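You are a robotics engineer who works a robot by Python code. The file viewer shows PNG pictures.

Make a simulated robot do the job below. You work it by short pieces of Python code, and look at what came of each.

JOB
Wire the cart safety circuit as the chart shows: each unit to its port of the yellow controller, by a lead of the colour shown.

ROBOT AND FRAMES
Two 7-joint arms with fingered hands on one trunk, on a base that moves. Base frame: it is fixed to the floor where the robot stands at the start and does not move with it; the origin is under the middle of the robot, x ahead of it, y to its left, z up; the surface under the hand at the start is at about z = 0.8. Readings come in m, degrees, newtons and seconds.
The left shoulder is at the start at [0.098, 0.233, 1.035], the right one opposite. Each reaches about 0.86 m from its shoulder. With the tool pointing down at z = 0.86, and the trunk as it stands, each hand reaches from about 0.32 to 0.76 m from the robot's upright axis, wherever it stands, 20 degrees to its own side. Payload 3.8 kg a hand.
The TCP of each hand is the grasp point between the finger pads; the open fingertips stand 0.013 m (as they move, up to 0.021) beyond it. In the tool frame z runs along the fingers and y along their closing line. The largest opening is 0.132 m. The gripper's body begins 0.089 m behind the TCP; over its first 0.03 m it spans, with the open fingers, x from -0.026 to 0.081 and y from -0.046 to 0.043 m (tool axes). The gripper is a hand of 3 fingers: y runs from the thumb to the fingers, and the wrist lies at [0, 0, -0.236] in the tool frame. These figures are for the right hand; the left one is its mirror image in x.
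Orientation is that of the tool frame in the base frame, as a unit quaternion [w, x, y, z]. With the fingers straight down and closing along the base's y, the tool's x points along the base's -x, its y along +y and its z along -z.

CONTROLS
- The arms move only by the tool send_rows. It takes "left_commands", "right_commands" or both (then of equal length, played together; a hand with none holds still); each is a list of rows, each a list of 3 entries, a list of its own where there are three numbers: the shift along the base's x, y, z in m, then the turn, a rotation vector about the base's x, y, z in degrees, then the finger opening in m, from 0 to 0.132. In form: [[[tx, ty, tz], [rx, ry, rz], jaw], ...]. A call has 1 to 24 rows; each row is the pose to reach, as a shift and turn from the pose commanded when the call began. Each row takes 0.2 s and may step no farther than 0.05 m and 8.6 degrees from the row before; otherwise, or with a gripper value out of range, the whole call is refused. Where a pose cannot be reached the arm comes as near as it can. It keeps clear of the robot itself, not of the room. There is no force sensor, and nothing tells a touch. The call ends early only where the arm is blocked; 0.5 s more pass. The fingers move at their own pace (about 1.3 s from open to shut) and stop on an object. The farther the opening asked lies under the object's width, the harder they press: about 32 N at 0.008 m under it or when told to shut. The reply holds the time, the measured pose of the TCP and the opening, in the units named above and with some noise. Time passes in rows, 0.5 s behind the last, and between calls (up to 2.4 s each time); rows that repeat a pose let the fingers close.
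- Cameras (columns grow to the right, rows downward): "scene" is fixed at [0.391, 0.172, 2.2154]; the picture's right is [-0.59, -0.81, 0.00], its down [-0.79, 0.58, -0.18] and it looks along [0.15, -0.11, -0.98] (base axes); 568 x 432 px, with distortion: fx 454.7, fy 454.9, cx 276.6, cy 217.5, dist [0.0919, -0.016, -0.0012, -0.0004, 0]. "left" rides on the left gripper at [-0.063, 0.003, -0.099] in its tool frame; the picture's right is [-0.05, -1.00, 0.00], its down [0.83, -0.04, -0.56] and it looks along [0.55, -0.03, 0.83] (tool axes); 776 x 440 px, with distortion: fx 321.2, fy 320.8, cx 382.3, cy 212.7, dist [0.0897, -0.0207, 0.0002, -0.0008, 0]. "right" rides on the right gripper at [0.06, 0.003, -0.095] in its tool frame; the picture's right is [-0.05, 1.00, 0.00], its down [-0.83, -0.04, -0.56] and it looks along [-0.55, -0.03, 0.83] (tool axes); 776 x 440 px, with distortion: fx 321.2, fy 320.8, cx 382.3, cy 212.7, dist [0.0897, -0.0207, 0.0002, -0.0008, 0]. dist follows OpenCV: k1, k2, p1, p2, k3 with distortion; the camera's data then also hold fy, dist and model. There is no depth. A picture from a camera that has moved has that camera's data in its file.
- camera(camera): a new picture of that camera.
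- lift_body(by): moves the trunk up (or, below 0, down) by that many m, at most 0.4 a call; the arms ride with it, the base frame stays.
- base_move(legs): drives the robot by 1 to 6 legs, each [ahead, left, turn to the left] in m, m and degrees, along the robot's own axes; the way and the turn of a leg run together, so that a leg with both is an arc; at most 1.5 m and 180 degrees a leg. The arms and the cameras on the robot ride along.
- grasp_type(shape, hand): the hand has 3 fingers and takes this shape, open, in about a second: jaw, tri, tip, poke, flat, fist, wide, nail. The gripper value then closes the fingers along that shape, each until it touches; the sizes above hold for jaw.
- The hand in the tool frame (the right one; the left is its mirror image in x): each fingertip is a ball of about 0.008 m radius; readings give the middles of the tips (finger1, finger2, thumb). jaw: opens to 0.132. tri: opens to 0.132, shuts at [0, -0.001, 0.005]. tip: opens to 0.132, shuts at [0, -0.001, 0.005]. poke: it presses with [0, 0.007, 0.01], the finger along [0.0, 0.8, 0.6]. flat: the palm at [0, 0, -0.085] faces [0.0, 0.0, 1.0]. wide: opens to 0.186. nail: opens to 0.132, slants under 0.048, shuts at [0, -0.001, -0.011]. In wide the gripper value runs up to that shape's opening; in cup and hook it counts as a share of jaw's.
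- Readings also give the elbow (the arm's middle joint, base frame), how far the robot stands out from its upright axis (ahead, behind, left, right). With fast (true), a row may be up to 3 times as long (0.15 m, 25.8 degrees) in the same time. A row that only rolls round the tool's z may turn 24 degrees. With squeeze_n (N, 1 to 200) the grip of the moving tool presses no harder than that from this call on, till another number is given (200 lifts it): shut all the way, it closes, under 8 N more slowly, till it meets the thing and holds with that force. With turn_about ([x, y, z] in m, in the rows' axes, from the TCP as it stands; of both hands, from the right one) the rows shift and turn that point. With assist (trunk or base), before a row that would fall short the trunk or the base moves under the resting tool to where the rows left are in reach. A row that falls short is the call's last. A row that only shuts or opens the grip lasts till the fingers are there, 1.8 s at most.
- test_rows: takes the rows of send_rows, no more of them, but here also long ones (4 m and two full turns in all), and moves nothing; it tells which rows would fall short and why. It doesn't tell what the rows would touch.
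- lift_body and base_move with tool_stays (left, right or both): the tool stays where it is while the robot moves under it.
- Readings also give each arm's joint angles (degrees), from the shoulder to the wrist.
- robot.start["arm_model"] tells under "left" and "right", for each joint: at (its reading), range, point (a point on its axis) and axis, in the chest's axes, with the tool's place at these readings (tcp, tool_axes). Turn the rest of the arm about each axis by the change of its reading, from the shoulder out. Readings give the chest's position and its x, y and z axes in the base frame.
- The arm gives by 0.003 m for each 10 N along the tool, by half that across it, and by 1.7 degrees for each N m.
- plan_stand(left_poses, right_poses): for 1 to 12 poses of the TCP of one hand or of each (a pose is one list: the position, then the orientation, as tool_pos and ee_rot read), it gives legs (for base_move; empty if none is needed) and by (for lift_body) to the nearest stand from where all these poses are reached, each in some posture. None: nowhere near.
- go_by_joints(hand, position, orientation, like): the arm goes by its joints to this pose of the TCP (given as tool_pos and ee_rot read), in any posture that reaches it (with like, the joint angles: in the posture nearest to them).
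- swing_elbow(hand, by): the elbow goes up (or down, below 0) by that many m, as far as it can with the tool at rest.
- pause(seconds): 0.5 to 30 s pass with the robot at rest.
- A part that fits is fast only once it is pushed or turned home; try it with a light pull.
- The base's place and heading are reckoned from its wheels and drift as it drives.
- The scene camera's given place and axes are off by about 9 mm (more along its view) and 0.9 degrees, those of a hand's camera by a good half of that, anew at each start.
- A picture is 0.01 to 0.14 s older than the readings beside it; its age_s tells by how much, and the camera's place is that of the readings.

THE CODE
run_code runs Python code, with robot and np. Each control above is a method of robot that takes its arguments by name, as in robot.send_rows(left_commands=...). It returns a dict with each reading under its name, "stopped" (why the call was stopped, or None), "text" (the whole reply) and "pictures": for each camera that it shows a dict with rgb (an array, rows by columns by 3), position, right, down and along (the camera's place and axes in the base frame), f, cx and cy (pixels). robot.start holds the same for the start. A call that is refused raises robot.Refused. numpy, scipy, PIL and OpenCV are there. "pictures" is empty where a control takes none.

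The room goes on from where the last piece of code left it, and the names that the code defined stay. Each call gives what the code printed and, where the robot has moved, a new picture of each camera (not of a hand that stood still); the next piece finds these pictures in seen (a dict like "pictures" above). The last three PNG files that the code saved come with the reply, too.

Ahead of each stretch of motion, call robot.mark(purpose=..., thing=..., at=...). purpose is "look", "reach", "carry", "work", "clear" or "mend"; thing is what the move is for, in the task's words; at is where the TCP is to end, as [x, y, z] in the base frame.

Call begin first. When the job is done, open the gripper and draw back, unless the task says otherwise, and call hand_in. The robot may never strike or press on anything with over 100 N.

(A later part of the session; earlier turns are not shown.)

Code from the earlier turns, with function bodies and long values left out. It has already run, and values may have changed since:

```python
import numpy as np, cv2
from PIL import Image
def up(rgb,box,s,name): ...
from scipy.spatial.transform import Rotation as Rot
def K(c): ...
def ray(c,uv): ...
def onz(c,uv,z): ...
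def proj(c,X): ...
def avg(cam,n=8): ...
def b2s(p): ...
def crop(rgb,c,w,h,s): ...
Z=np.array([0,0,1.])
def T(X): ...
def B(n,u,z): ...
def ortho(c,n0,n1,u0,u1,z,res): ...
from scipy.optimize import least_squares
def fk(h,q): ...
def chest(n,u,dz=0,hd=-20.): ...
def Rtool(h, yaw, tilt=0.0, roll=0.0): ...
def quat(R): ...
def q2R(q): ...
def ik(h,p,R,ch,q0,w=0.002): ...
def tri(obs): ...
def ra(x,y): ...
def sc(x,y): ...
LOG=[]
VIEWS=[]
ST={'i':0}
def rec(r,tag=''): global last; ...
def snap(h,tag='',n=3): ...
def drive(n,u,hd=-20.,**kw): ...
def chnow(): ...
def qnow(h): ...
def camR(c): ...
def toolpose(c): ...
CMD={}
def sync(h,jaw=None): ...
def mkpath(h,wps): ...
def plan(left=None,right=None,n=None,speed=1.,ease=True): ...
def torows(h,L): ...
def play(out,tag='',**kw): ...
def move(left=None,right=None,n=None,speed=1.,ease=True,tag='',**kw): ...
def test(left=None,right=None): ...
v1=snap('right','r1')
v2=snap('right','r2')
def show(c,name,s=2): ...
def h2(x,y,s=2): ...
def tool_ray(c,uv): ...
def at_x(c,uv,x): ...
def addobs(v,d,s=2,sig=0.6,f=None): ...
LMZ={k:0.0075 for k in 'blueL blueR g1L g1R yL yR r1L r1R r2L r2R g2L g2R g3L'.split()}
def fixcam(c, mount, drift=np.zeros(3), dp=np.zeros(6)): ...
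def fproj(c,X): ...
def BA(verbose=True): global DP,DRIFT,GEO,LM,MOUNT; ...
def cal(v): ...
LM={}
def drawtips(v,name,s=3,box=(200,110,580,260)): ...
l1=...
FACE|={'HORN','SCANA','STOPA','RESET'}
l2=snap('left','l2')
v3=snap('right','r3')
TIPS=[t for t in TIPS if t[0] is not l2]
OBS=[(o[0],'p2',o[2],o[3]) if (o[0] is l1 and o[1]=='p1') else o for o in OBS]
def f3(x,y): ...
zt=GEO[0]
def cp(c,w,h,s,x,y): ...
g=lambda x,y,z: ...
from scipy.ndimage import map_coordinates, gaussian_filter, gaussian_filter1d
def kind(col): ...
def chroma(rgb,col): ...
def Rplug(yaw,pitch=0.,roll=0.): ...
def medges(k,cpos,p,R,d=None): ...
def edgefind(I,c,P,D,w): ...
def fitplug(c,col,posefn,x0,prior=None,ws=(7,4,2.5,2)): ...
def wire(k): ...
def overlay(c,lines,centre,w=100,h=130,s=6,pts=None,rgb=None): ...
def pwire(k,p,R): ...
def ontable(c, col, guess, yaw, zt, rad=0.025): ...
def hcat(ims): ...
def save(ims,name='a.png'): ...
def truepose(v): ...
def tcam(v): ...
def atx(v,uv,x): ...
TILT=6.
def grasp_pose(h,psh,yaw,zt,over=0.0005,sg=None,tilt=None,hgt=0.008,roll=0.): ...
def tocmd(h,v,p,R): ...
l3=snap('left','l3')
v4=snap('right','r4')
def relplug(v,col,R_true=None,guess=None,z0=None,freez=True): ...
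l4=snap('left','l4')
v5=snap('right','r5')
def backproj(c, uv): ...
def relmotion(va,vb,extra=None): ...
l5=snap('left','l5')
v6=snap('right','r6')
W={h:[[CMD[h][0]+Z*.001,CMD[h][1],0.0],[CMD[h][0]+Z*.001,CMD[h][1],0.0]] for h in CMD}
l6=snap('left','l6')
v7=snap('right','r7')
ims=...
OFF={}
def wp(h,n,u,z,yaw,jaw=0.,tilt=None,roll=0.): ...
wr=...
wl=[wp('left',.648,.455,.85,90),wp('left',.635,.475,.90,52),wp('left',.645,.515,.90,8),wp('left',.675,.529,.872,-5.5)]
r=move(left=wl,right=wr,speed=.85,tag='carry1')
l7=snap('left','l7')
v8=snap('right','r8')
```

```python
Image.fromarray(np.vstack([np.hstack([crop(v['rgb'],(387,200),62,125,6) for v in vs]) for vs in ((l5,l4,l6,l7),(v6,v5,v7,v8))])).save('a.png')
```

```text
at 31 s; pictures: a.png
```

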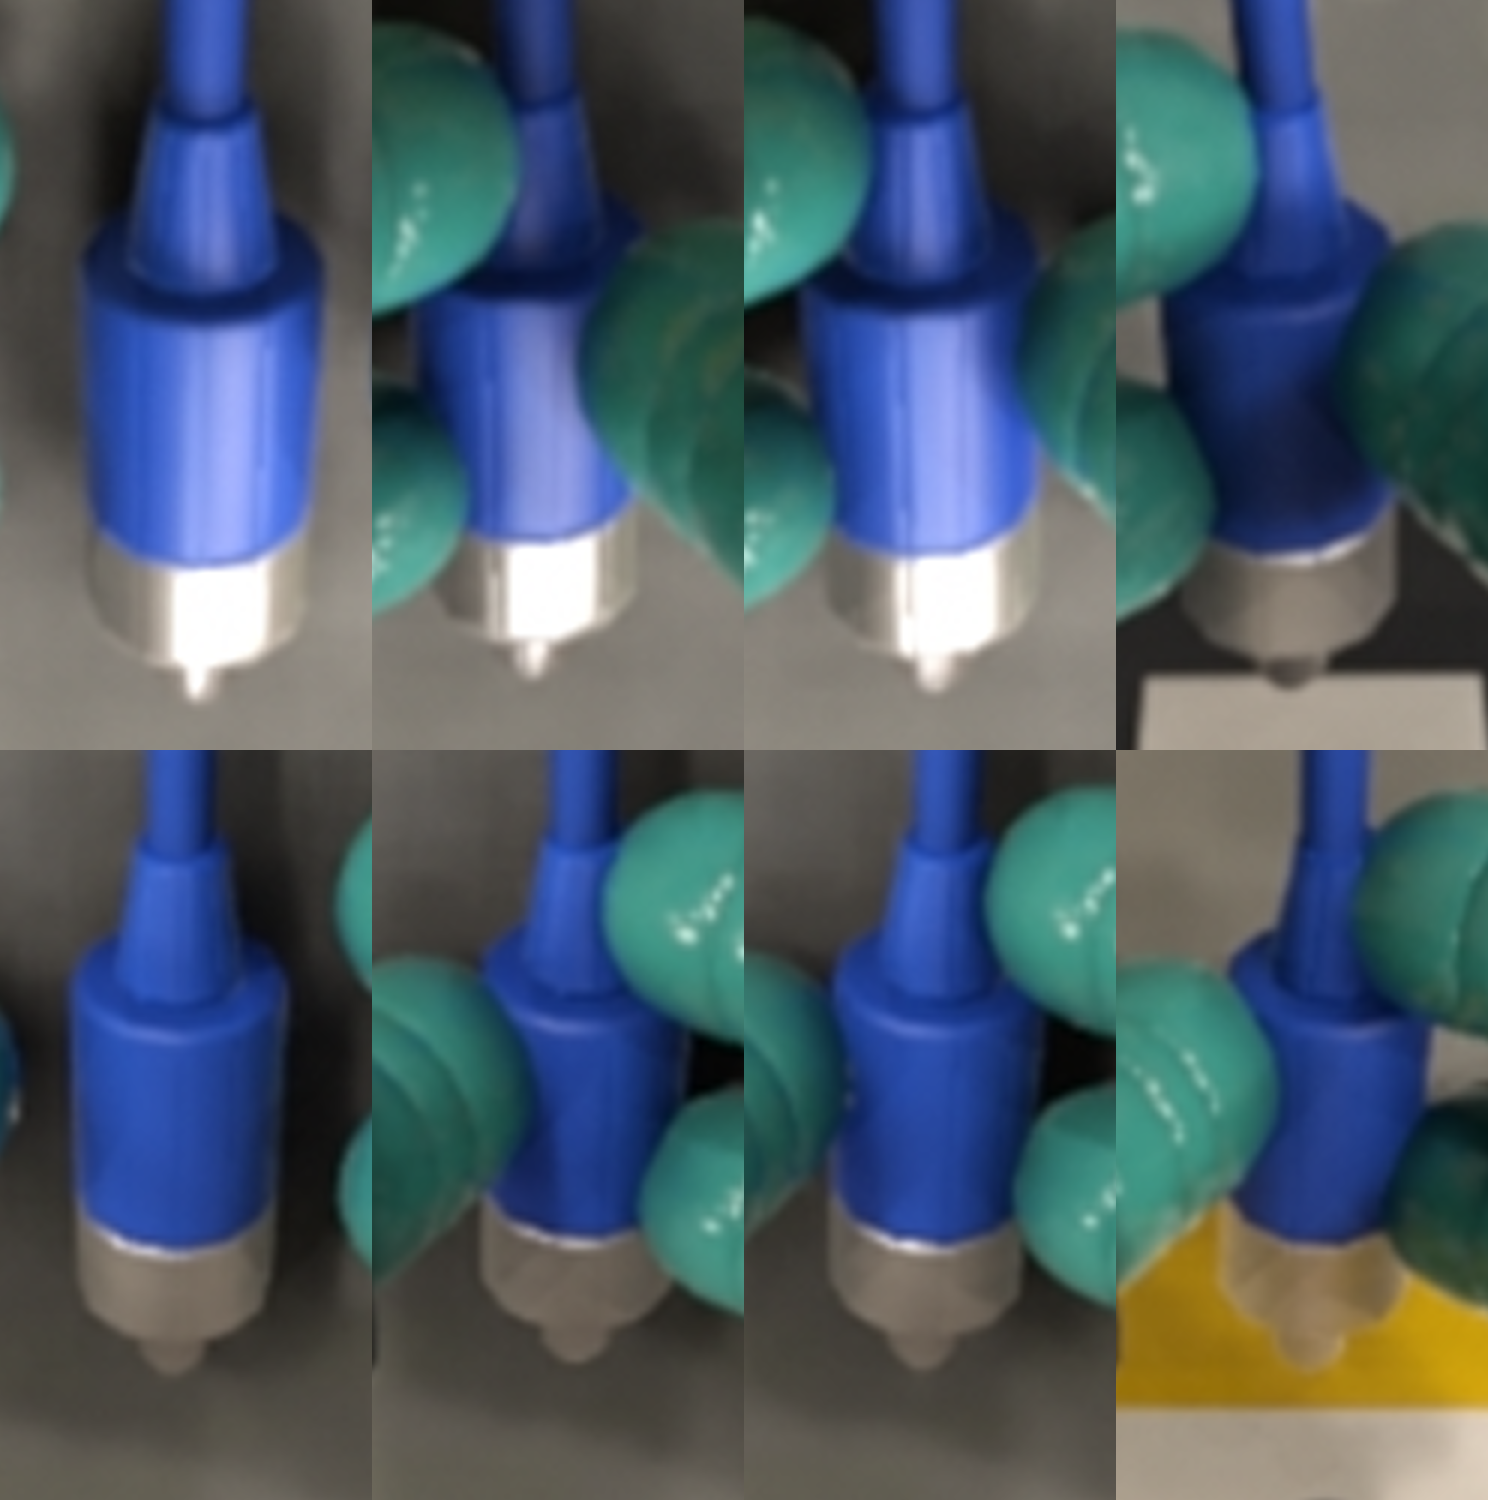

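```python
PK=['n0','u0','yaw','z0','pitch','d0','pu','a','lw','l0','l1','sh','sl','hr','rw','rh','dz']
PAN=dict(n0=730.3,u0=234.2,yaw=-1.13,z0=852.8,pitch=37.0,d0=217.2,pu=78.2,a=15.5,lw=33.,l0=27.1,l1=54.3,sh=15.,sl=164.,hr=3.2,rw=7.5,rh=5.,dz=48.7)
UN={'STOPA':3,'SCANA':2,'HORN':1,'RESET':0,'CAMERA':-1,'BRAKE':-2,'SCANB':-3,'BEACON':-4,'STOPB':-5}
RECT={'p1','p2','p3','CAMERA','SCANA','SCANB'}
def portu(k,P=None):
    P=P or PAN
    if k[0]=='p': return (5-int(k[1]))*P['pitch']
    i=UN[k]; return P['d0']+i*P['pu'] if i>=0 else -P['d0']+(i+1)*P['pu']
def pframe(P=None):
    P=P or PAN; return B(P['n0'],P['u0'],P['z0'])*1e-3,Rplug(P['yaw'])
def port(k,P=None):
    o,R=pframe(P); return o+R[:,1]*portu(k,P)*1e-3
PORTS=['p%d'%i for i in range(1,10)]+list(UN)
def pedges(P):
    # rows: u, z, outward normal (from white to dark)
    E=[]
    def rect(u0,u1,z0,z1,sg,step):
        for u in np.linspace(u0,u1,step[0]+2)[1:-1]: E.append((u,z1,0,sg)); E.append((u,z0,0,-sg))
        for z in np.linspace(z0,z1,step[1]+2)[1:-1]: E.append((u1,z,sg,0)); E.append((u0,z,-sg,0))
    for k in PORTS:
        u=portu(k,P)
        if k in UN: rect(u-P['a'],u+P['a'],-P['a'],P['a'],1,(7,7)); rect(u-P['lw'],u+P['lw'],P['l0'],P['l1'],1,(10,6))
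        if k in RECT: rect(u-P['rw'],u+P['rw'],-P['rh'],P['rh'],-1,(3,3))
        else:
            for a in np.arange(12)*np.pi/6: E.append((u+P['hr']*np.cos(a),P['hr']*np.sin(a),-np.cos(a),-np.sin(a)))
    rect(-P['sl'],P['sl'],-P['sh'],P['sh'],1,(50,6))
    E=np.array(E); o,R=pframe(P); return o+(E[:,:1]*R[:,1]+E[:,1:2]*Z)*1e-3,E[:,2:3]*R[:,1]+E[:,3:4]*Z
def pmeasure(c,w):
    X,D=pedges(PAN); Y=(X-c['position']); dep=Y@c['along']; ok=(dep>0.03)&(np.linalg.norm(Y,axis=1)<dep*1.75)&(np.linalg.norm(Y,axis=1)<.45)
    idx=np.where(ok)[0]
    if len(idx)==0: return idx,None,None
    a=fproj(c,X[idx]); idx=idx[(a[:,0]>6)&(a[:,0]<769)&(a[:,1]>6)&(a[:,1]<425)]
    if len(idx)==0: return idx,None,None
    # true image normal of each edge
    o,R=pframe(); Tn=np.cross(R[:,0],D[idx]); ry=X[idx]-c['position']; Dn=np.cross(Tn,ry); Dn/=np.linalg.norm(Dn,axis=1,keepdims=True); Dn*=np.sign((Dn*D[idx]).sum(1))[:,None]
    a=fproj(c,X[idx]); t=fproj(c,X[idx]+Tn*1e-4)-a; n=np.c_[t[:,1],-t[:,0]]; n/=np.linalg.norm(n,axis=1,keepdims=True); n*=np.sign((n*(fproj(c,X[idx]+Dn*1e-4)-a)).sum(1))[:,None]
    I=c['rgb'][...,2].astype(float); tt=np.arange(-w-2,w+2.01,.25); S=a[:,None]+n[:,None]*tt[None,:,None]
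    g=-gaussian_filter1d(map_coordinates(I,[S[...,1],S[...,0]],order=1,mode='nearest'),3,axis=1,order=1)*4
    i=np.where(np.abs(tt)<=w,g,-1e9).argmax(1); ar=np.arange(len(a)); y0,y1,y2=g[ar,i-1],g[ar,i],g[ar,i+1]
    off=tt[i]+.25*np.clip((y0-y2)/(2*(y0-2*y1+y2)-1e-9),-.5,.5); E=a+n*off[:,None]
    def col(q): return np.stack([map_coordinates(c['rgb'][...,j].astype(float),[q[:,1],q[:,0]],order=1,mode='nearest') for j in range(3)],1)
    ci,co=col(E-2.2*n),col(E+2.2*n)
    good=(y1>12)&(abs(off)<w-.2)&(ci.min(1)>70)&(ci.min(1)>0.68*ci.max(1))&(ci[:,0]>=ci[:,1]-4)&~(co[:,1]>co[:,0]+10)&((co[:,2]<0.62*ci[:,2]))
    if good.any():
        dark=(co.max(1)<0.62*ci.max(1)); yel=(co[:,0]>co[:,2]+50); good&=dark|yel
    return idx[good],E[good],n[good]
BIAS={'left':0.,'right':0.}
def pnp(v,ws=(8,4,2.5),sp=.004,sr=.002,verbose=True):
    h=v['hand']; X,_=pedges(PAN); dr=DRIFT.get(v['stand'],np.zeros(3)); x=v.get('dp',np.zeros(6))*1e3
    for w in ws:
        idx,E,n=pmeasure(fixcam(v,MOUNT[h],dr,x*1e-3),w)
        if len(idx)<8: print('few edges',len(idx)); return None
        def f(x): return np.r_[(((fproj(fixcam(v,MOUNT[h],dr,x*1e-3),X[idx])-E)*n).sum(1)+BIAS[h])/.5,x[:3]*1e-3/sp,x[3:]*1e-3/sr]
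        s=least_squares(f,x,loss='soft_l1' if w>3 else 'cauchy'); x=s.x
    v['dp']=x*1e-3; v['pe']=(idx,E,n)
    if verbose: print('pnp',h,v['tag'],len(idx),'med %.2f'%(np.median(abs(s.fun[:-6]))*.5),'dp',T(x[:3]).round(2),np.degrees(T(x[3:])*1e-3).round(2))
    return s
def showpanel(v,name,s=2):
    c=cal(v); im=cv2.resize(v['rgb'],None,fx=s,fy=s,interpolation=cv2.INTER_CUBIC); X,_=pedges(PAN); idx,E,n=v['pe']
    for q,e in zip(fproj(c,X[idx]),E):
        cv2.circle(im,tuple(np.int32((q+.5)*s-.5)),2,(255,0,255),-1); cv2.line(im,tuple(np.int32((q+.5)*s-.5)),tuple(np.int32((q+(e-q)*10+.5)*s-.5)),(0,255,255),1)
    Image.fromarray(im).save(name)
for v in(l7,v8): pnp(v)
showpanel(l7,'a.png'); showpanel(v8,'b.png')
```

```text
pnp left l7 179 med 0.45 dp [1.03 0.01 0.23] [0.05 0.42 0.23]
pnp right r8 178 med 0.41 dp [-1.09 -0.8  -1.49] [-0.24 -0.14 -0.12]
at 31 s; pictures: a.png, b.png
```

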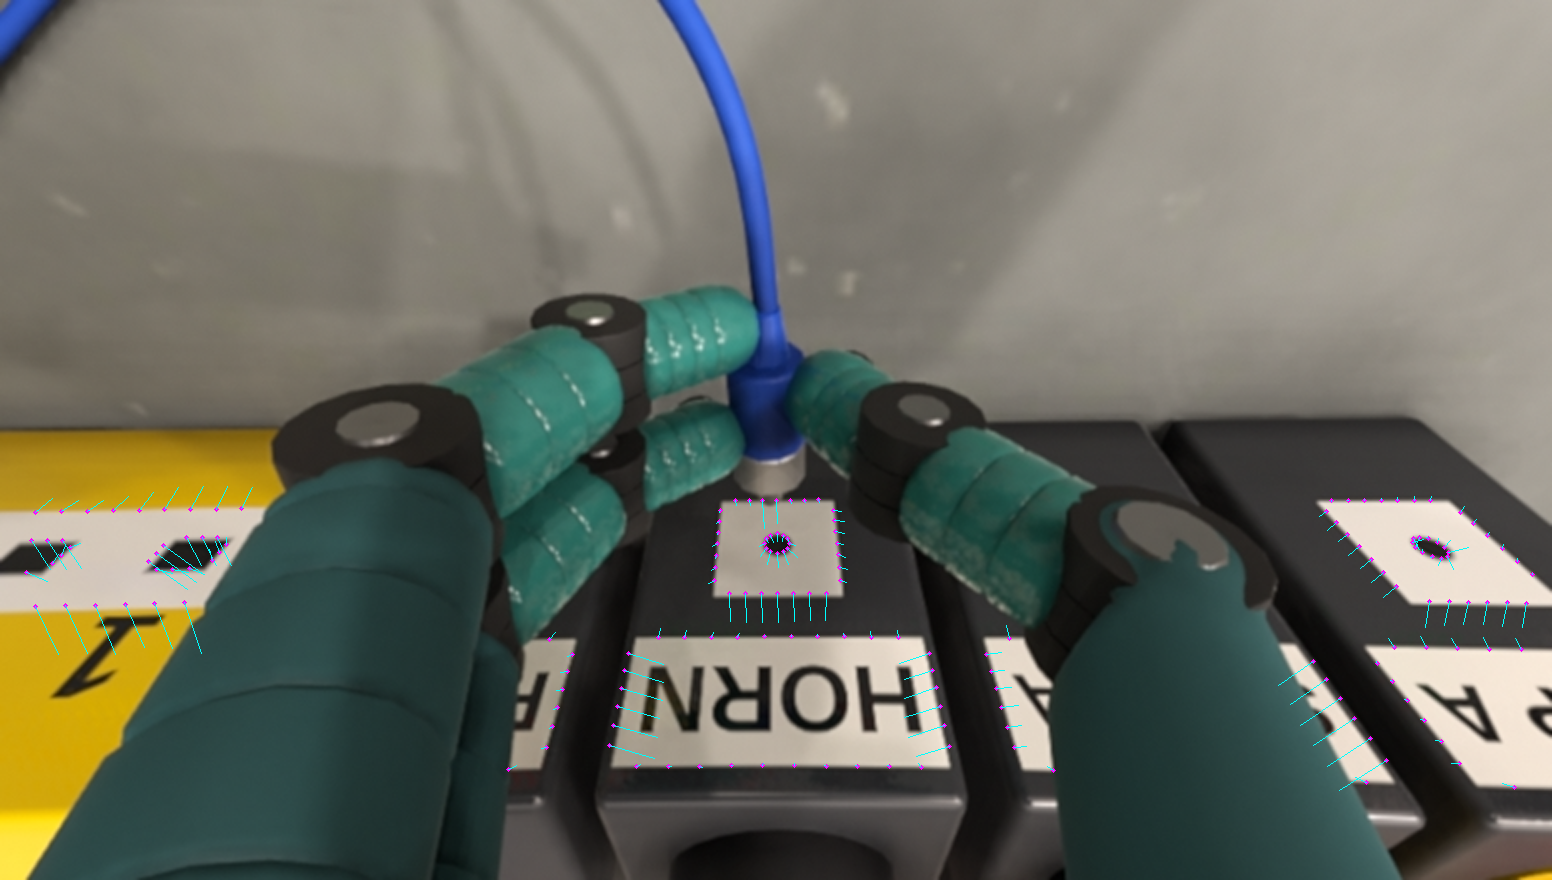

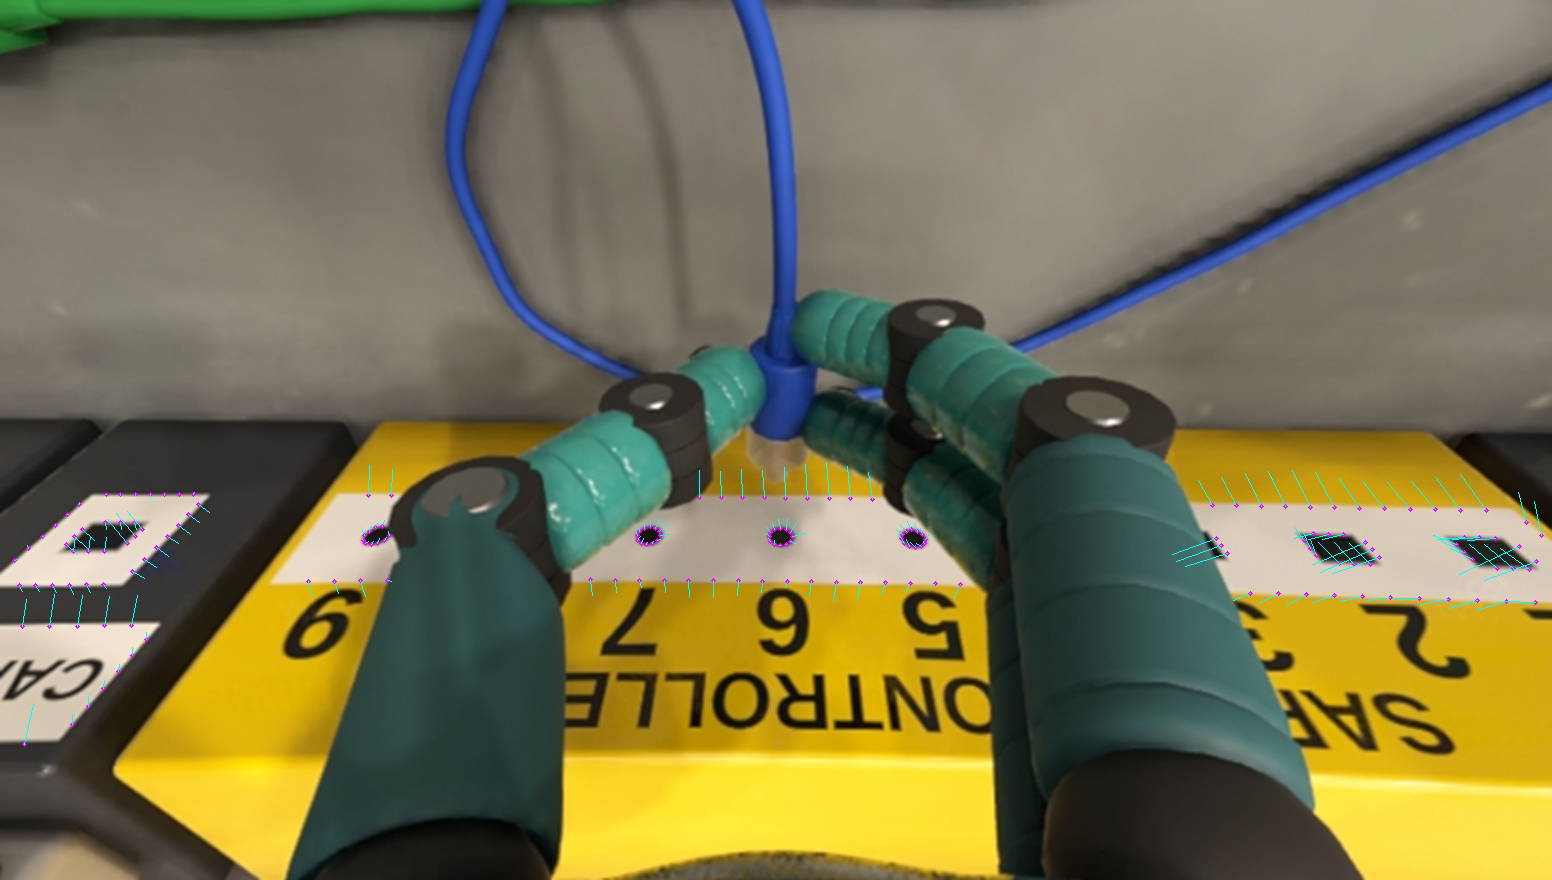

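```python
from scipy.sparse import lil_matrix
PAN.update(hn=0.,ln=0.,sn=0.,a=16.,lw=32.,sh=16.); PK=list(PAN)
_pe=pedges
def pedges(P):
    E=[]
    def rect(u0,u1,z0,z1,sg,step,dn):
        for u in np.linspace(u0,u1,step[0]+2)[1:-1]: E.append((u,z1,0,sg,dn)); E.append((u,z0,0,-sg,dn))
        for z in np.linspace(z0,z1,step[1]+2)[1:-1]: E.append((u1,z,sg,0,dn)); E.append((u0,z,-sg,0,dn))
    for k in PORTS:
        u=portu(k,P)
        if k in UN: rect(u-P['a'],u+P['a'],-P['a'],P['a'],1,(7,7),0); rect(u-P['lw'],u+P['lw'],P['l0'],P['l1'],1,(10,6),P['ln'])
        if k in RECT: rect(u-P['rw'],u+P['rw'],-P['rh'],P['rh'],-1,(3,3),P['hn'])
        else:
            for a in np.arange(12)*np.pi/6: E.append((u+P['hr']*np.cos(a),P['hr']*np.sin(a),-np.cos(a),-np.sin(a),P['hn']))
    rect(-P['sl'],P['sl'],-P['sh'],P['sh'],1,(50,6),P['sn'])
    E=np.array(E); o,R=pframe(P); return o+(E[:,:1]*R[:,1]+E[:,1:2]*Z+E[:,4:]*R[:,0])*1e-3,E[:,2:3]*R[:,1]+E[:,3:4]*Z
def BA2(evs):
    global MOUNT,LM,DRIFT,PAN,GEO,zt
    vs=list(evs)
    for o in OBS:
        if not any(o[0] is v for v in vs): vs.append(o[0])
    names=sorted({o[1] for o in OBS if o[1] not in PORTS}); stands=sorted({v['stand'] for v in vs if v['hand']!='scene'}-{1})
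    x0=np.r_[np.concatenate([MOUNT[h] for h in('right','left','scene')])*1e3,[PAN[k] for k in PK],BIAS['right'],BIAS['left'],np.ravel([DRIFT.get(s,np.zeros(3)) for s in stands])*1e3,np.ravel([v.get('dp',np.zeros(6)) for v in vs])*1e3,np.ravel([LM[k] for k in names])*1e3]
    by=[[o for o in OBS if o[0] is v] for v in vs]; npk=len(PK); P0=dict(PAN); cache={}
    def unpack(x):
        M=dict(zip(('right','left','scene'),x[:18].reshape(3,6)*1e-3)); P=dict(zip(PK,x[18:18+npk])); i=18+npk; b=dict(right=x[i],left=x[i+1]); i+=2
        D=dict(zip(stands,x[i:i+3*len(stands)].reshape(-1,3)*1e-3)); D[1]=np.zeros(3); i+=3*len(stands)
        return M,P,b,D,x[i:i+6*len(vs)].reshape(-1,6)*1e-3,dict(zip(names,x[i+6*len(vs):].reshape(-1,3)*1e-3))
    def f(x):
        M,P,b,D,dp,X=unpack(x); r=[]; key=tuple(P.values())
        if key not in cache: cache[key]=(pedges(P)[0],{k:port(k,P) for k in PORTS},pframe(P))
        XE,PP,(o,R)=cache[key]; X.update(PP)
        for v,ob,d in zip(vs,by,dp):
            h=v['hand']; c=fixcam(v,M[h],D[v['stand']] if h!='scene' else np.zeros(3),d)
            if ob: r.append(((fproj(c,np.array([X[o_[1]] for o_ in ob]))-[o_[2] for o_ in ob])/np.array([o_[3] for o_ in ob])[:,None]).ravel())
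            if any(v is e for e in evs) and 'pe' in v:
                idx,E,n=v['pe']; r.append((((fproj(c,XE[idx])-E)*n).sum(1)+b[h])/.4)
        for v,P3,uv,s in TIPS:
            p,R_=toolpose(v); r.append((fproj(fixcam(v,M[v['hand']]),p+R_@P3)[0]-uv)/s)
        r.append((dp/[.0012,.0012,.0012,.002,.002,.002]).ravel())
        for h in M: r.append(M[h]/(np.array([.004,.004,.012,.007,.007,.007])*(1.7 if h=='scene' else 1)))
        for s in stands: r.append(D[s]/[.008,.008,.01])
        r.append([P['hn']/.5,P['ln']/.5,P['sn']/.5,b['left']/.3,b['right']/.3,(P['sl']-P0['sl'])/5])
        for k in names:
            if k in LMZ: r.append([(X[k][2]-(P['z0']-P['dz'])*1e-3-LMZ[k])/(0.001 if LMZ[k] else 0.0005)])
            if k in FACE: r.append([(X[k]-o)@R[:,0]/0.0007])
        return np.concatenate(r)
    s=least_squares(f,x0,loss='soft_l1',f_scale=1.5,max_nfev=15)
    MOUNT,PAN,b,D,dp,X=unpack(s.x); BIAS.update(b); DRIFT.update(D); LM.update(X); LM.update({k:port(k) for k in PORTS}); zt=(PAN['z0']-PAN['dz'])*1e-3
    sd=np.sqrt(np.diag(np.linalg.inv(s.jac.T@s.jac)))
    for v,d in zip(vs,dp): v['dp']=d
    print('cost',s.cost,len(s.fun),{k:(round(float(PAN[k]),2),round(float(e),2)) for k,e in zip(PK,sd[18:])},BIAS)
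    for i,h in enumerate(MOUNT): print(h,(MOUNT[h][:3]*1e3).round(1),np.degrees(MOUNT[h][3:]).round(2),'sd',(sd[6*i:6*i+3]).round(1),np.degrees(sd[6*i+3:6*i+6]*1e-3).round(2))
    for v in vs: print(v['tag'],len(v['pe'][0]) if 'pe' in v else 0,(T(v['dp'][:3])*1e3).round(1),np.degrees(T(v['dp'][3:])).round(2),end=' | ')
import time; t0=time.time()
EV=[v1,v2,v3,l1,l2,l7,v8]
for it in range(2):
    for v in EV: pnp(v,ws=(3,2.5),sp=.002,verbose=False)
    BA2(EV); print(time.time()-t0)
showpanel(l7,'a.png'); showpanel(v8,'b.png')
```

```text
cost 131.71248483047987 1465 {'n0': (729.57, 0.64), 'u0': (234.77, 0.56), 'yaw': (-1.16, 0.09), 'z0': (854.8, 1.0), 'pitch': (36.92, 0.07), 'd0': (216.6, 0.36), 'pu': (77.77, 0.15), 'a': (15.46, 0.04), 'lw': (32.16, 0.07), 'l0': (26.3, 0.07), 'l1': (53.3, 0.11), 'sh': (15.66, 0.05), 'sl': (165.54, 0.41), 'hr': (3.42, 0.03), 'rw': (6.8, 0.06), 'rh': (4.79, 0.05), 'dz': (49.75, 0.52), 'hn': (-0.29, 0.03), 'ln': (0.1, 0.05), 'sn': (-0.44, 0.05)} {'left': np.float64(0.2919773225557769), 'right': np.float64(0.22612756639067635)}
right [ -0.5   2.8 -17.9] [-0.4  -0.5  -0.13] sd [0.4 0.4 0.9] [0.08 0.08 0.09]
left [-1.6  2.7  3.4] [ 0.4  -0.01 -0.18] sd [0.6 0.7 0.9] [0.09 0.09 0.1 ]
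scene [ 0.5  1.2 -6.7] [-0.49  1.08  1.04] sd [5.2 6.  2.9] [0.26 0.23 0.15]
r1 308 [ 0.5 -0.1 -0.6] [0.06 0.01 0.07] | r2 82 [-0.4 -0.1 -0.3] [ 0.05 -0.05 -0.02] | r3 34 [0.5 0.3 0.4] [ 0.01 -0.02  0.01] | l1 181 [-0.4 -0.2  0.5] [-0.05  0.   -0.09] | l2 129 [-0.1  0.2 -0.2] [0.08 0.06 0.03] | l7 174 [0.  0.1 0.1] [0. 0. 0.] | r8 173 [-1.3 -0.9  0.6] [-0.06 -0.01 -0.01] | drive1 0 [ 0.6 -0.3  0. ] [-0.02 -0.22 -0.07] | start 0 [-0.1 -0.  -0.6] [ 0.03 -0.06 -0.01] | S0 0 [-0. -0.  0.] [-0.01  0.02 -0.02] | drive1 0 [0.5 1.2 0.1] [ 0.05 -0.01  0.06] | 12.419291257858276
cost 133.2323300769645 1499 {'n0': (729.5, 0.64), 'u0': (234.76, 0.56), 'yaw': (-1.16, 0.09), 'z0': (854.71, 1.0), 'pitch': (36.93, 0.07), 'd0': (216.63, 0.35), 'pu': (77.76, 0.15), 'a': (15.46, 0.04), 'lw': (32.16, 0.07), 'l0': (26.29, 0.07), 'l1': (53.29, 0.1), 'sh': (15.68, 0.05), 'sl': (166.34, 0.29), 'hr': (3.43, 0.03), 'rw': (6.74, 0.05), 'rh': (4.78, 0.05), 'dz': (49.73, 0.52), 'hn': (-0.3, 0.03), 'ln': (0.11, 0.05), 'sn': (-0.4, 0.05)} {'left': np.float64(0.2927336845756628), 'right': np.float64(0.22522477672808897)}
right [ -0.5   2.8 -17.8] [-0.41 -0.48 -0.13] sd [0.4 0.4 0.9] [0.07 0.08 0.09]
left [-1.7  2.7  3.5] [ 0.4  -0.   -0.18] sd [0.6 0.7 0.9] [0.09 0.09 0.1 ]
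scene [ 0.5  1.2 -6.7] [-0.49  1.08  1.04] sd [5.2 6.  2.8] [0.26 0.23 0.15]
r1 319 [ 0.5 -0.1 -0.6] [0.05 0.03 0.06] | r2 84 [-0.4 -0.2 -0.3] [ 0.08 -0.03 -0.02] | r3 36 [0.5 0.3 0.3] [0.02 0.01 0.01] | l1 184 [-0.2 -0.2  0.4] [-0.05  0.02 -0.07] | l2 132 [-0.2  0.2 -0.2] [0.06 0.05 0.01] | l7 178 [0.  0.1 0.1] [-0.    0.03  0.01] | r8 182 [-1.4 -1.   0.8] [-0.05  0.05  0.01] | drive1 0 [ 0.5 -0.3  0. ] [-0.03 -0.21 -0.07] | start 0 [-0.1 -0.  -0.7] [ 0.01 -0.05 -0.01] | S0 0 [-0. -0.  0.] [-0.01  0.02 -0.02] | drive1 0 [0.5 1.2 0.1] [ 0.06 -0.01  0.06] | 24.39354968070984
at 31 s; pictures: a.png, b.png
```

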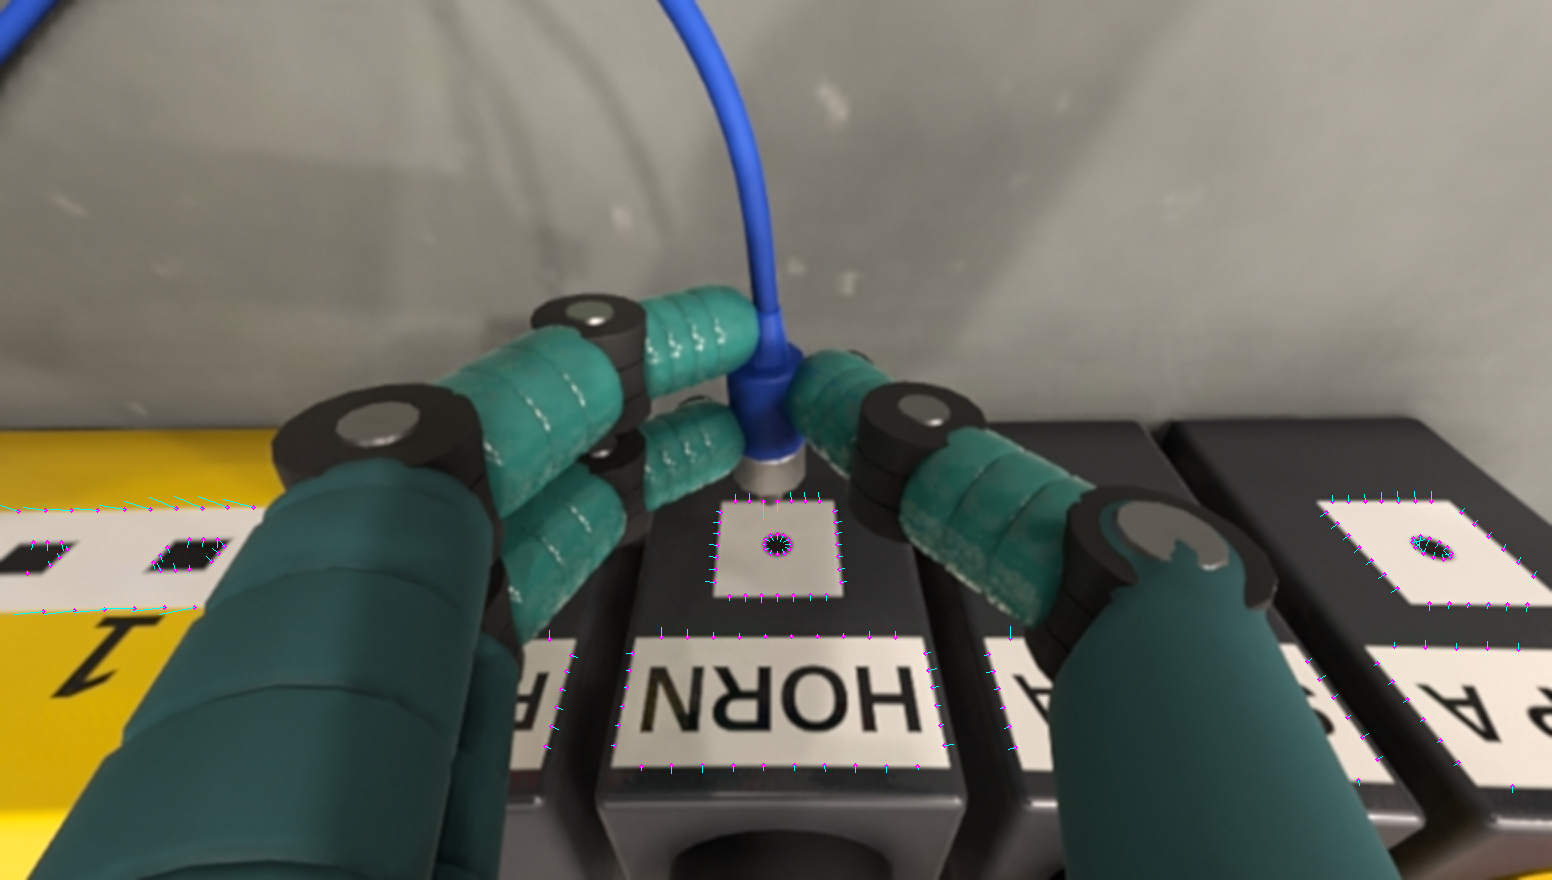

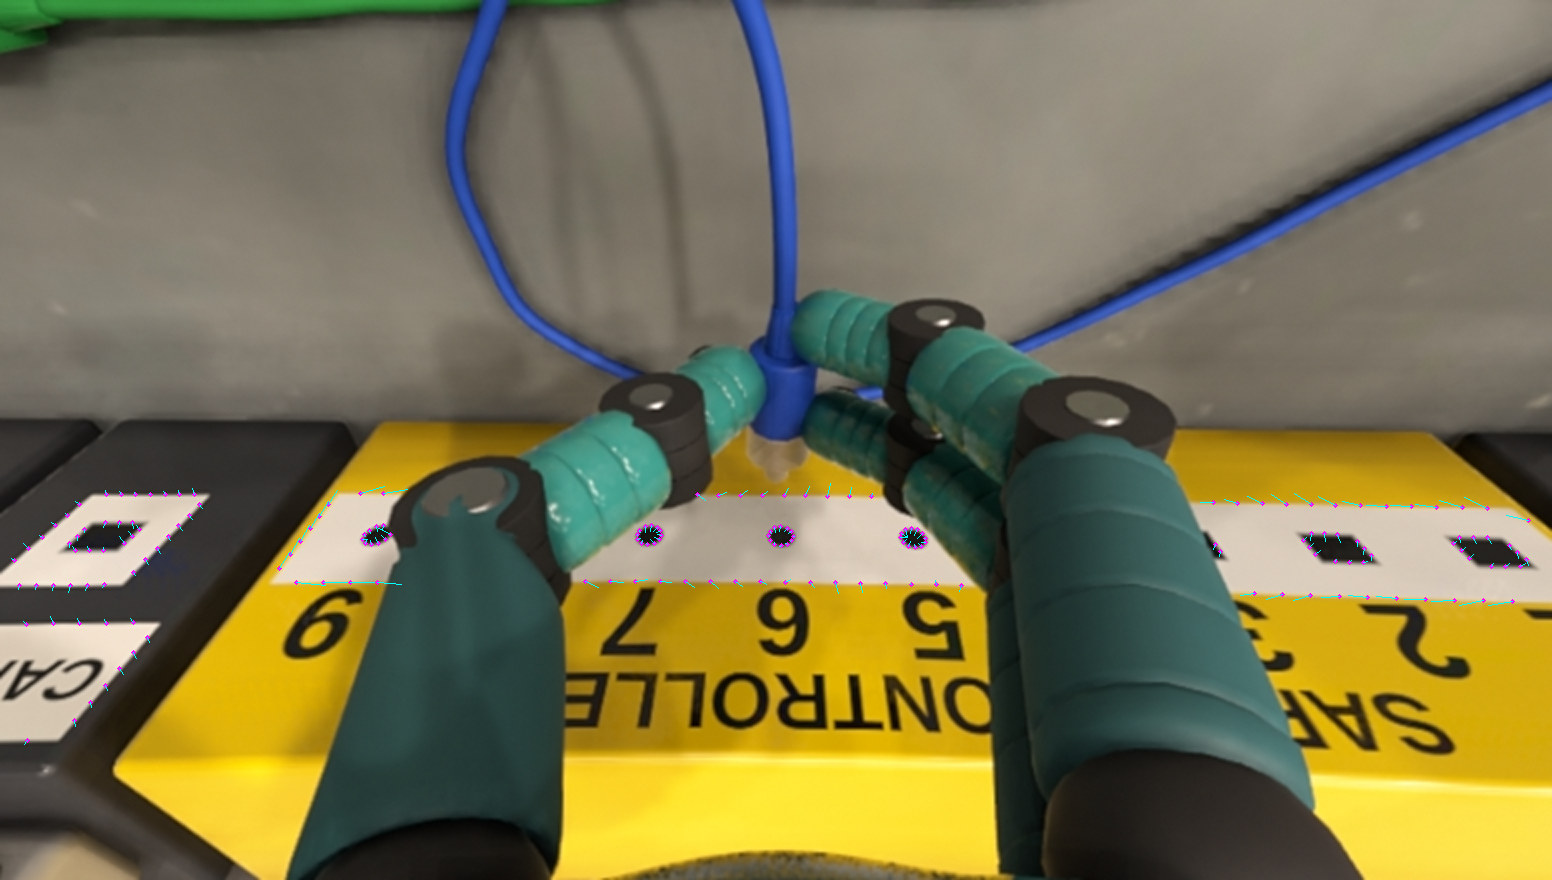

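```python
print(zt)
for v in(l3,l5,l6,v4,v6,v7):
    v.pop('dp',None); pnp(v,ws=(10,5,2.5),sp=.002)
    ps,y,x,im=relplug(v,'blue'); p,R=truepose(v); print('   ',T(ps),round(y,1),'free',x.round(1),'tool',T(p),'in tool',(R.T@(ps-p)*1e3).round(1))
showpanel(l6,'a.png',1); showpanel(v7,'b.png',1)
```

```text
0.8049814428660903
pnp left l3 25 med 0.08 dp [0.12 0.52 0.24] [ 0.   -0.01  0.01]
    [0.6487 0.4797 0.8122] 90.6 free [648.6 480.1 811.7  90.6] tool [0.6481 0.459  0.8214] in tool [19.6  0.8 11.3]
pnp left l5 23 med 0.09 dp [-1.53  0.92  0.5 ] [-0.01 -0.02  0.03]
    [0.6474 0.4796 0.8122] 93.9 free [647.4 479.9 811.9  93.9] tool [0.6502 0.4576 0.8161] in tool [21.6 -2.5  6.2]
pnp left l6 27 med 0.08 dp [-0.49  0.58  1.01] [ 0.01 -0.02  0.02]
    [0.6487 0.4795 0.8122] 95.7 free [648.3 484.4 806.8  95.4] tool [0.6507 0.4572 0.8173] in tool [21.7 -1.7  7.4]
pnp right r4 14 med 0.04 dp [-0.71  0.8  -0.19] [ 0.06 -0.07 -0.01]
    [ 0.6586 -0.3069  0.8122] -89.1 free [ 658.5 -308.   810.9  -89.1] tool [ 0.6573 -0.2868  0.8192] in tool [-19.3   1.    9.1]
pnp right r6 14 med 0.04 dp [-0.96 -0.13  1.09] [ 0.05 -0.04 -0.03]
    [ 0.6576 -0.307   0.8122] -92.7 free [ 657.5 -308.3  810.7  -92.7] tool [ 0.6592 -0.2859  0.8175] in tool [-20.4  -2.    7.5]
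pnp right r7 14 med 0.04 dp [-1.23 -0.02 -0.25] [ 0.06 -0.07 -0.04]
    [ 0.6595 -0.3068  0.8122] -93.5 free [ 659.4 -310.8  807.6  -93.2] tool [ 0.6603 -0.2857  0.8181] in tool [-20.3  -1.1   8.1]
at 31 s; pictures: a.png, b.png
```

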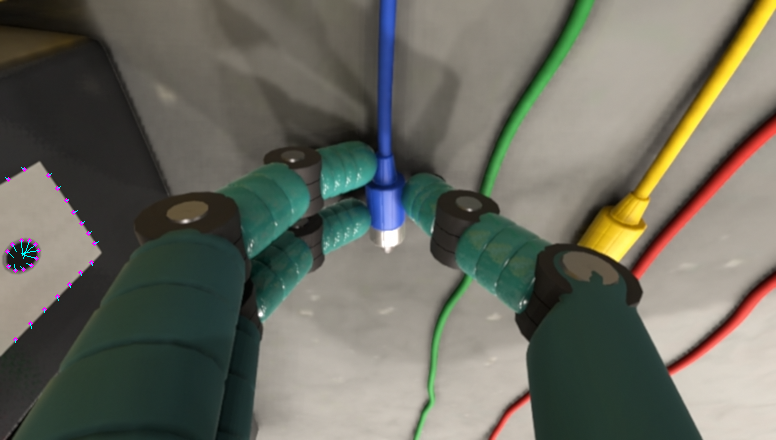

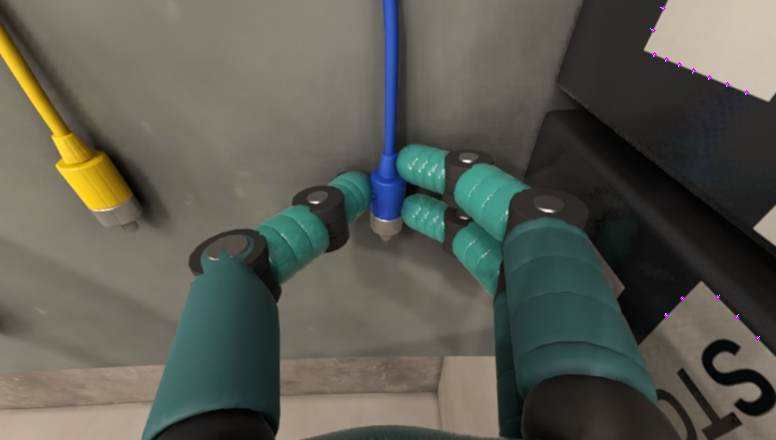

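```python
def tealmask(rgb):
    r,g,b=[rgb[...,i].astype(float) for i in range(3)]
    return ((g>r*1.25+5)&(b>r*1.1+3)&(b<g*1.02+2)&(b>g*0.68)).astype(float)
def fitplug(c,col,posefn,x0,prior=None,ws=(7,4,2.5,2)):
    I=chroma(c['rgb'],col); TM=tealmask(c['rgb']); k=kind(col); x=np.array(x0,float)
    for w in ws:
        P,D=medges(k,c['position'],*posefn(x)); E,n,g=edgefind(I,c,P,D,w); wt=np.clip(g/np.percentile(g,60),0,1)**1.0
        for d in(1.5,3.):
            q=E+n*d; wt=wt*(map_coordinates(TM,[q[:,1],q[:,0]],order=1,mode='nearest')<.3)
        p0,R0_=posefn(x); Pl=(P-p0)@R0_
        def f(y):
            p,R=posefn(y); r=((fproj(c,p+Pl@R.T)-E)*n).sum(1)*wt/0.35
            return np.r_[r,prior(y)] if prior else r
        s=least_squares(f,x,loss='soft_l1' if w>3 else 'cauchy',f_scale=1.); x=s.x
    return x,dict(rms=float(np.sqrt(np.mean(s.fun[:len(E)]**2))*.35),E=E[wt>.2],wt=wt)
def Rinhand(h,yaw,pitch,roll=0.): return Rtool(h,0,TILT).T@Rplug(yaw,pitch,roll)
def inhand(v,col,g,sz=0.15,sp=0.3,ws=(4,2.5,2)):
    # g: shoulder in the tool frame (mm), yaw, pitch, roll relative to a level plug
    h=v['hand']; c=tcam(v); g=np.array(g,float); fn=lambda x:(x[:3]*1e-3,Rinhand(h,x[3],x[4],g[5]))
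    x,info=fitplug(c,col,fn,g[:5],prior=lambda x:np.array([(x[2]-g[2])/sz*.3,(x[4]-g[4])/sp*.3]),ws=ws)
    p,R=fn(x); im=overlay(c,pwire(kind(col),p,R),fproj(c,p-R[:,0]*.008)[0],pts=info['E'],w=80,h=130,s=6)
    return np.r_[x,g[5]],im,info
G={'left':np.array([21.8,-1.7,7.7,5.,0,0]),'right':np.array([-20.6,-1.1,8.5,-3.,0,0])}
def plugworld(v,g):
    p,R=truepose(v)
    if np.any(DRIFT.get(v['stand'],0)):
        dr=DRIFT[v['stand']]; o=B(0.12,0.22,0); Rz=Rot.from_rotvec([0,0,dr[2]]).as_matrix(); p=o+Rz@(p-o)+[dr[0],dr[1],0]; R=Rz@R
    return p+R@(g[:3]*1e-3),R@Rinhand(v['hand'],*g[3:])
def offport(v,g,k):
    p,R=plugworld(v,g); o,Rp=pframe(); e=Rot.from_matrix(Rp.T@R).as_euler('ZYX',degrees=True)
    return np.r_[Rp.T@(p-port(k))*1e3,e[0],-e[1],e[2]]
ims=[]
for v0,v,k in((l6,l7,'HORN'),(v7,v8,'p6')):
    h=v['hand']; g0,im,_=inhand(v0,'blue',G[h]); g,im,info=inhand(v,'blue',G[h]); gf,_,_=inhand(v,'blue',G[h],sz=5,sp=10); g0f,_,_=inhand(v0,'blue',G[h],sz=5,sp=10)
    print(h,'at grasp',g0.round(1),g0f.round(1),'now',g.round(1),gf.round(1),info['rms'],'off',offport(v,g,k).round(1)); ims.append(im); G[h]=g
save(ims)
```

```text
left at grasp [22.3 -1.8  8.3  5.1  0.4  0. ] [23.2 -1.8  8.4  4.9  3.6  0. ] now [22.9 -0.8  9.3  4.5  0.1  0. ] [23.1 -0.8  9.3  4.5  0.9  0. ] 0.3447683855350842 off [-36.8  -1.6  11.4   0.1   0.4  -0.2]
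right at grasp [-21.7  -1.3   9.8  -4.3   0.3   0. ] [-22.3  -1.3   9.4  -4.5   4.    0. ] now [-21.7  -0.3   9.7  -5.3  -0.1   0. ] [-19.4  -0.3  10.8  -4.9 -12.    0. ] 0.35694864845579377 off [-39.1  -1.7   7.8  -1.9  -0.7  -0.5]
at 31 s; pictures: a.png
```

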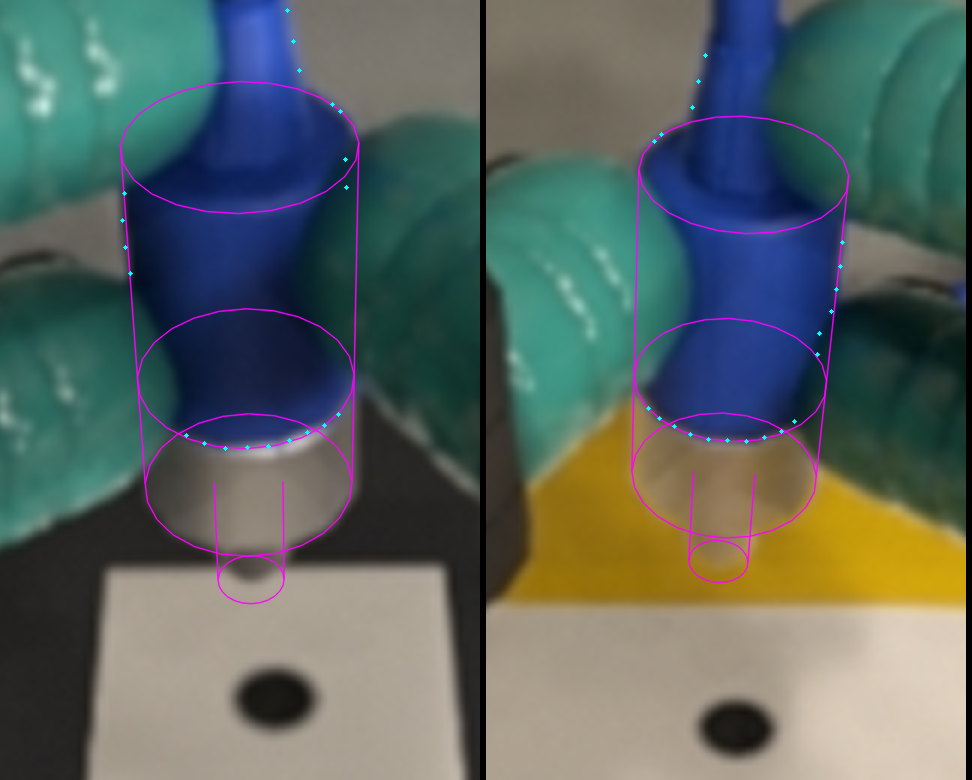

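```python
def inhand(v,col,g,free=(0,1,3),ws=(4,2.5,2)):
    h=v['hand']; c=tcam(v); g=np.array(g,float); free=list(free)
    def full(x): y=g.copy(); y[free]=x; return y
    def fn(x): y=full(x); return y[:3]*1e-3,Rinhand(h,*y[3:])
    x,info=fitplug(c,col,fn,g[free],ws=ws)
    p,R=fn(x); im=overlay(c,pwire(kind(col),p,R),fproj(c,p-R[:,0]*.008)[0],pts=info['E'],w=80,h=130,s=6)
    return full(x),im,info
G={'left':np.array([21.8,-1.7,7.7,5.,0,0]),'right':np.array([-20.6,-1.1,8.5,-3.,0,0])}
def aim(v,g,k,d,du=0.,dz=0.,rot=True):
    # command that puts the shoulder d mm before port k (after the view v)
    h=v['hand']; p,R=plugworld(v,g); o,Rp=pframe(); pt,Rt=truepose(v); dr=DRIFT.get(v['stand'],np.zeros(3)); Rd=Rot.from_rotvec([0,0,dr[2]]).as_matrix()
    dR=Rp@R.T if rot else np.eye(3); tgt=port(k)+Rp@np.array([-d,du,dz])*1e-3
    arm=Rd@Rt@(g[:3]*1e-3); dp=(tgt-dR@arm)-(p-arm); c=v['cmd']
    return c[0]+Rd.T@dp,Rd.T@dR@Rd@c[1]
def snap(h,tag='',n=3):
    c=avg(h,n); c.update(hand=h,tag=tag,stand=ST['i'],log=len(LOG)-1,cmd=list(CMD[h])); VIEWS.append(c); return c
l7['cmd']=list(CMD['left']); v8['cmd']=list(CMD['right'])
W={}; PORT={'left':'HORN','right':'p6'}
for v in(l7,v8):
    h=v['hand']; G[h],im,info=inhand(v,'blue',G[h]); print(h,G[h].round(1),offport(v,G[h],PORT[h]).round(1))
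    W[h]=[(*aim(v,G[h],PORT[h],20),0.),(*aim(v,G[h],PORT[h],13),0.)]
r=move(left=W['left'],right=W['right'],n=3,tag='align1'); print(r['left_fingertips'],r['right_fingertips'])
def look(hs,col,tag,name='a.png',refit=True):
    V={}; ims=[]
    for h in hs:
        v=snap(h,tag); prev=[u for u in VIEWS[:-1] if u['hand']==h and u['stand']==v['stand'] and 'dp' in u]
        if prev: v['dp']=np.r_[prev[-1]['dp'][:3]*.5,0,0,0]
        pnp(v,ws=(6,3,2.5)); g,im,info=inhand(v,col,G[h]); print('  ',h,'in hand',g.round(1),'rms %.2f'%info['rms'],'off port',offport(v,g,PORT[h]).round(1))
        if refit: G[h]=g
        V[h]=v; ims+=[im,crop(v['rgb'],(387,225),80,130,6)]
    Image.fromarray(hcat(ims)).resize((int(len(ims)*380),610),Image.LANCZOS).save(name); return V
V=look(('left','right'),'blue','al1')
```

```text
left [21.7 -0.8  7.7  4.9  0.   0. ] [-38.2  -1.4  12.8   0.5   0.3  -0.2]
right [-20.8  -0.4   8.5  -5.6   0.    0. ] [-40.1  -1.9   8.9  -2.2  -0.5  -0.5]
align1 left rows 3 cmd [0.6996 0.5307 0.8593] read [0.6996 0.5309 0.8598] open 0.0069 q [114.  81. -74.  92.  97. -87. -58.]
align1 right rows 3 cmd [0.6898 0.1964 0.8628] read [0.6903 0.1959 0.8596] open 0.0074 q [122.  42. -72.  83.  90. -93. -26.]
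[[-0.0116, 0.0106, 0.0054], [0.0125, 0.0126, 0.0057], [0.0005, -0.0108, 0.0031]] [[0.0124, 0.0108, 0.0045], [-0.0119, 0.0129, 0.0055], [-0.0001, -0.0102, 0.0022]]
pnp left al1 133 med 0.08 dp [-0.54  0.17  1.09] [-0.19 -0.11  0.05]
   left in hand [21.7 -0.8  7.7  4.9  0.   0. ] rms 0.43 off port [-13.8  -1.2  -0.9  -0.   -0.4  -0.1]
pnp right al1 115 med 0.10 dp [ 0.16 -0.97  1.45] [ 0.02  0.07 -0.01]
   right in hand [-20.7  -0.3   8.5  -5.3   0.    0. ] rms 0.35 off port [-15.2  -0.3   0.7   0.4  -0.    0.1]
at 34 s; pictures: scene, right, left, a.png
```

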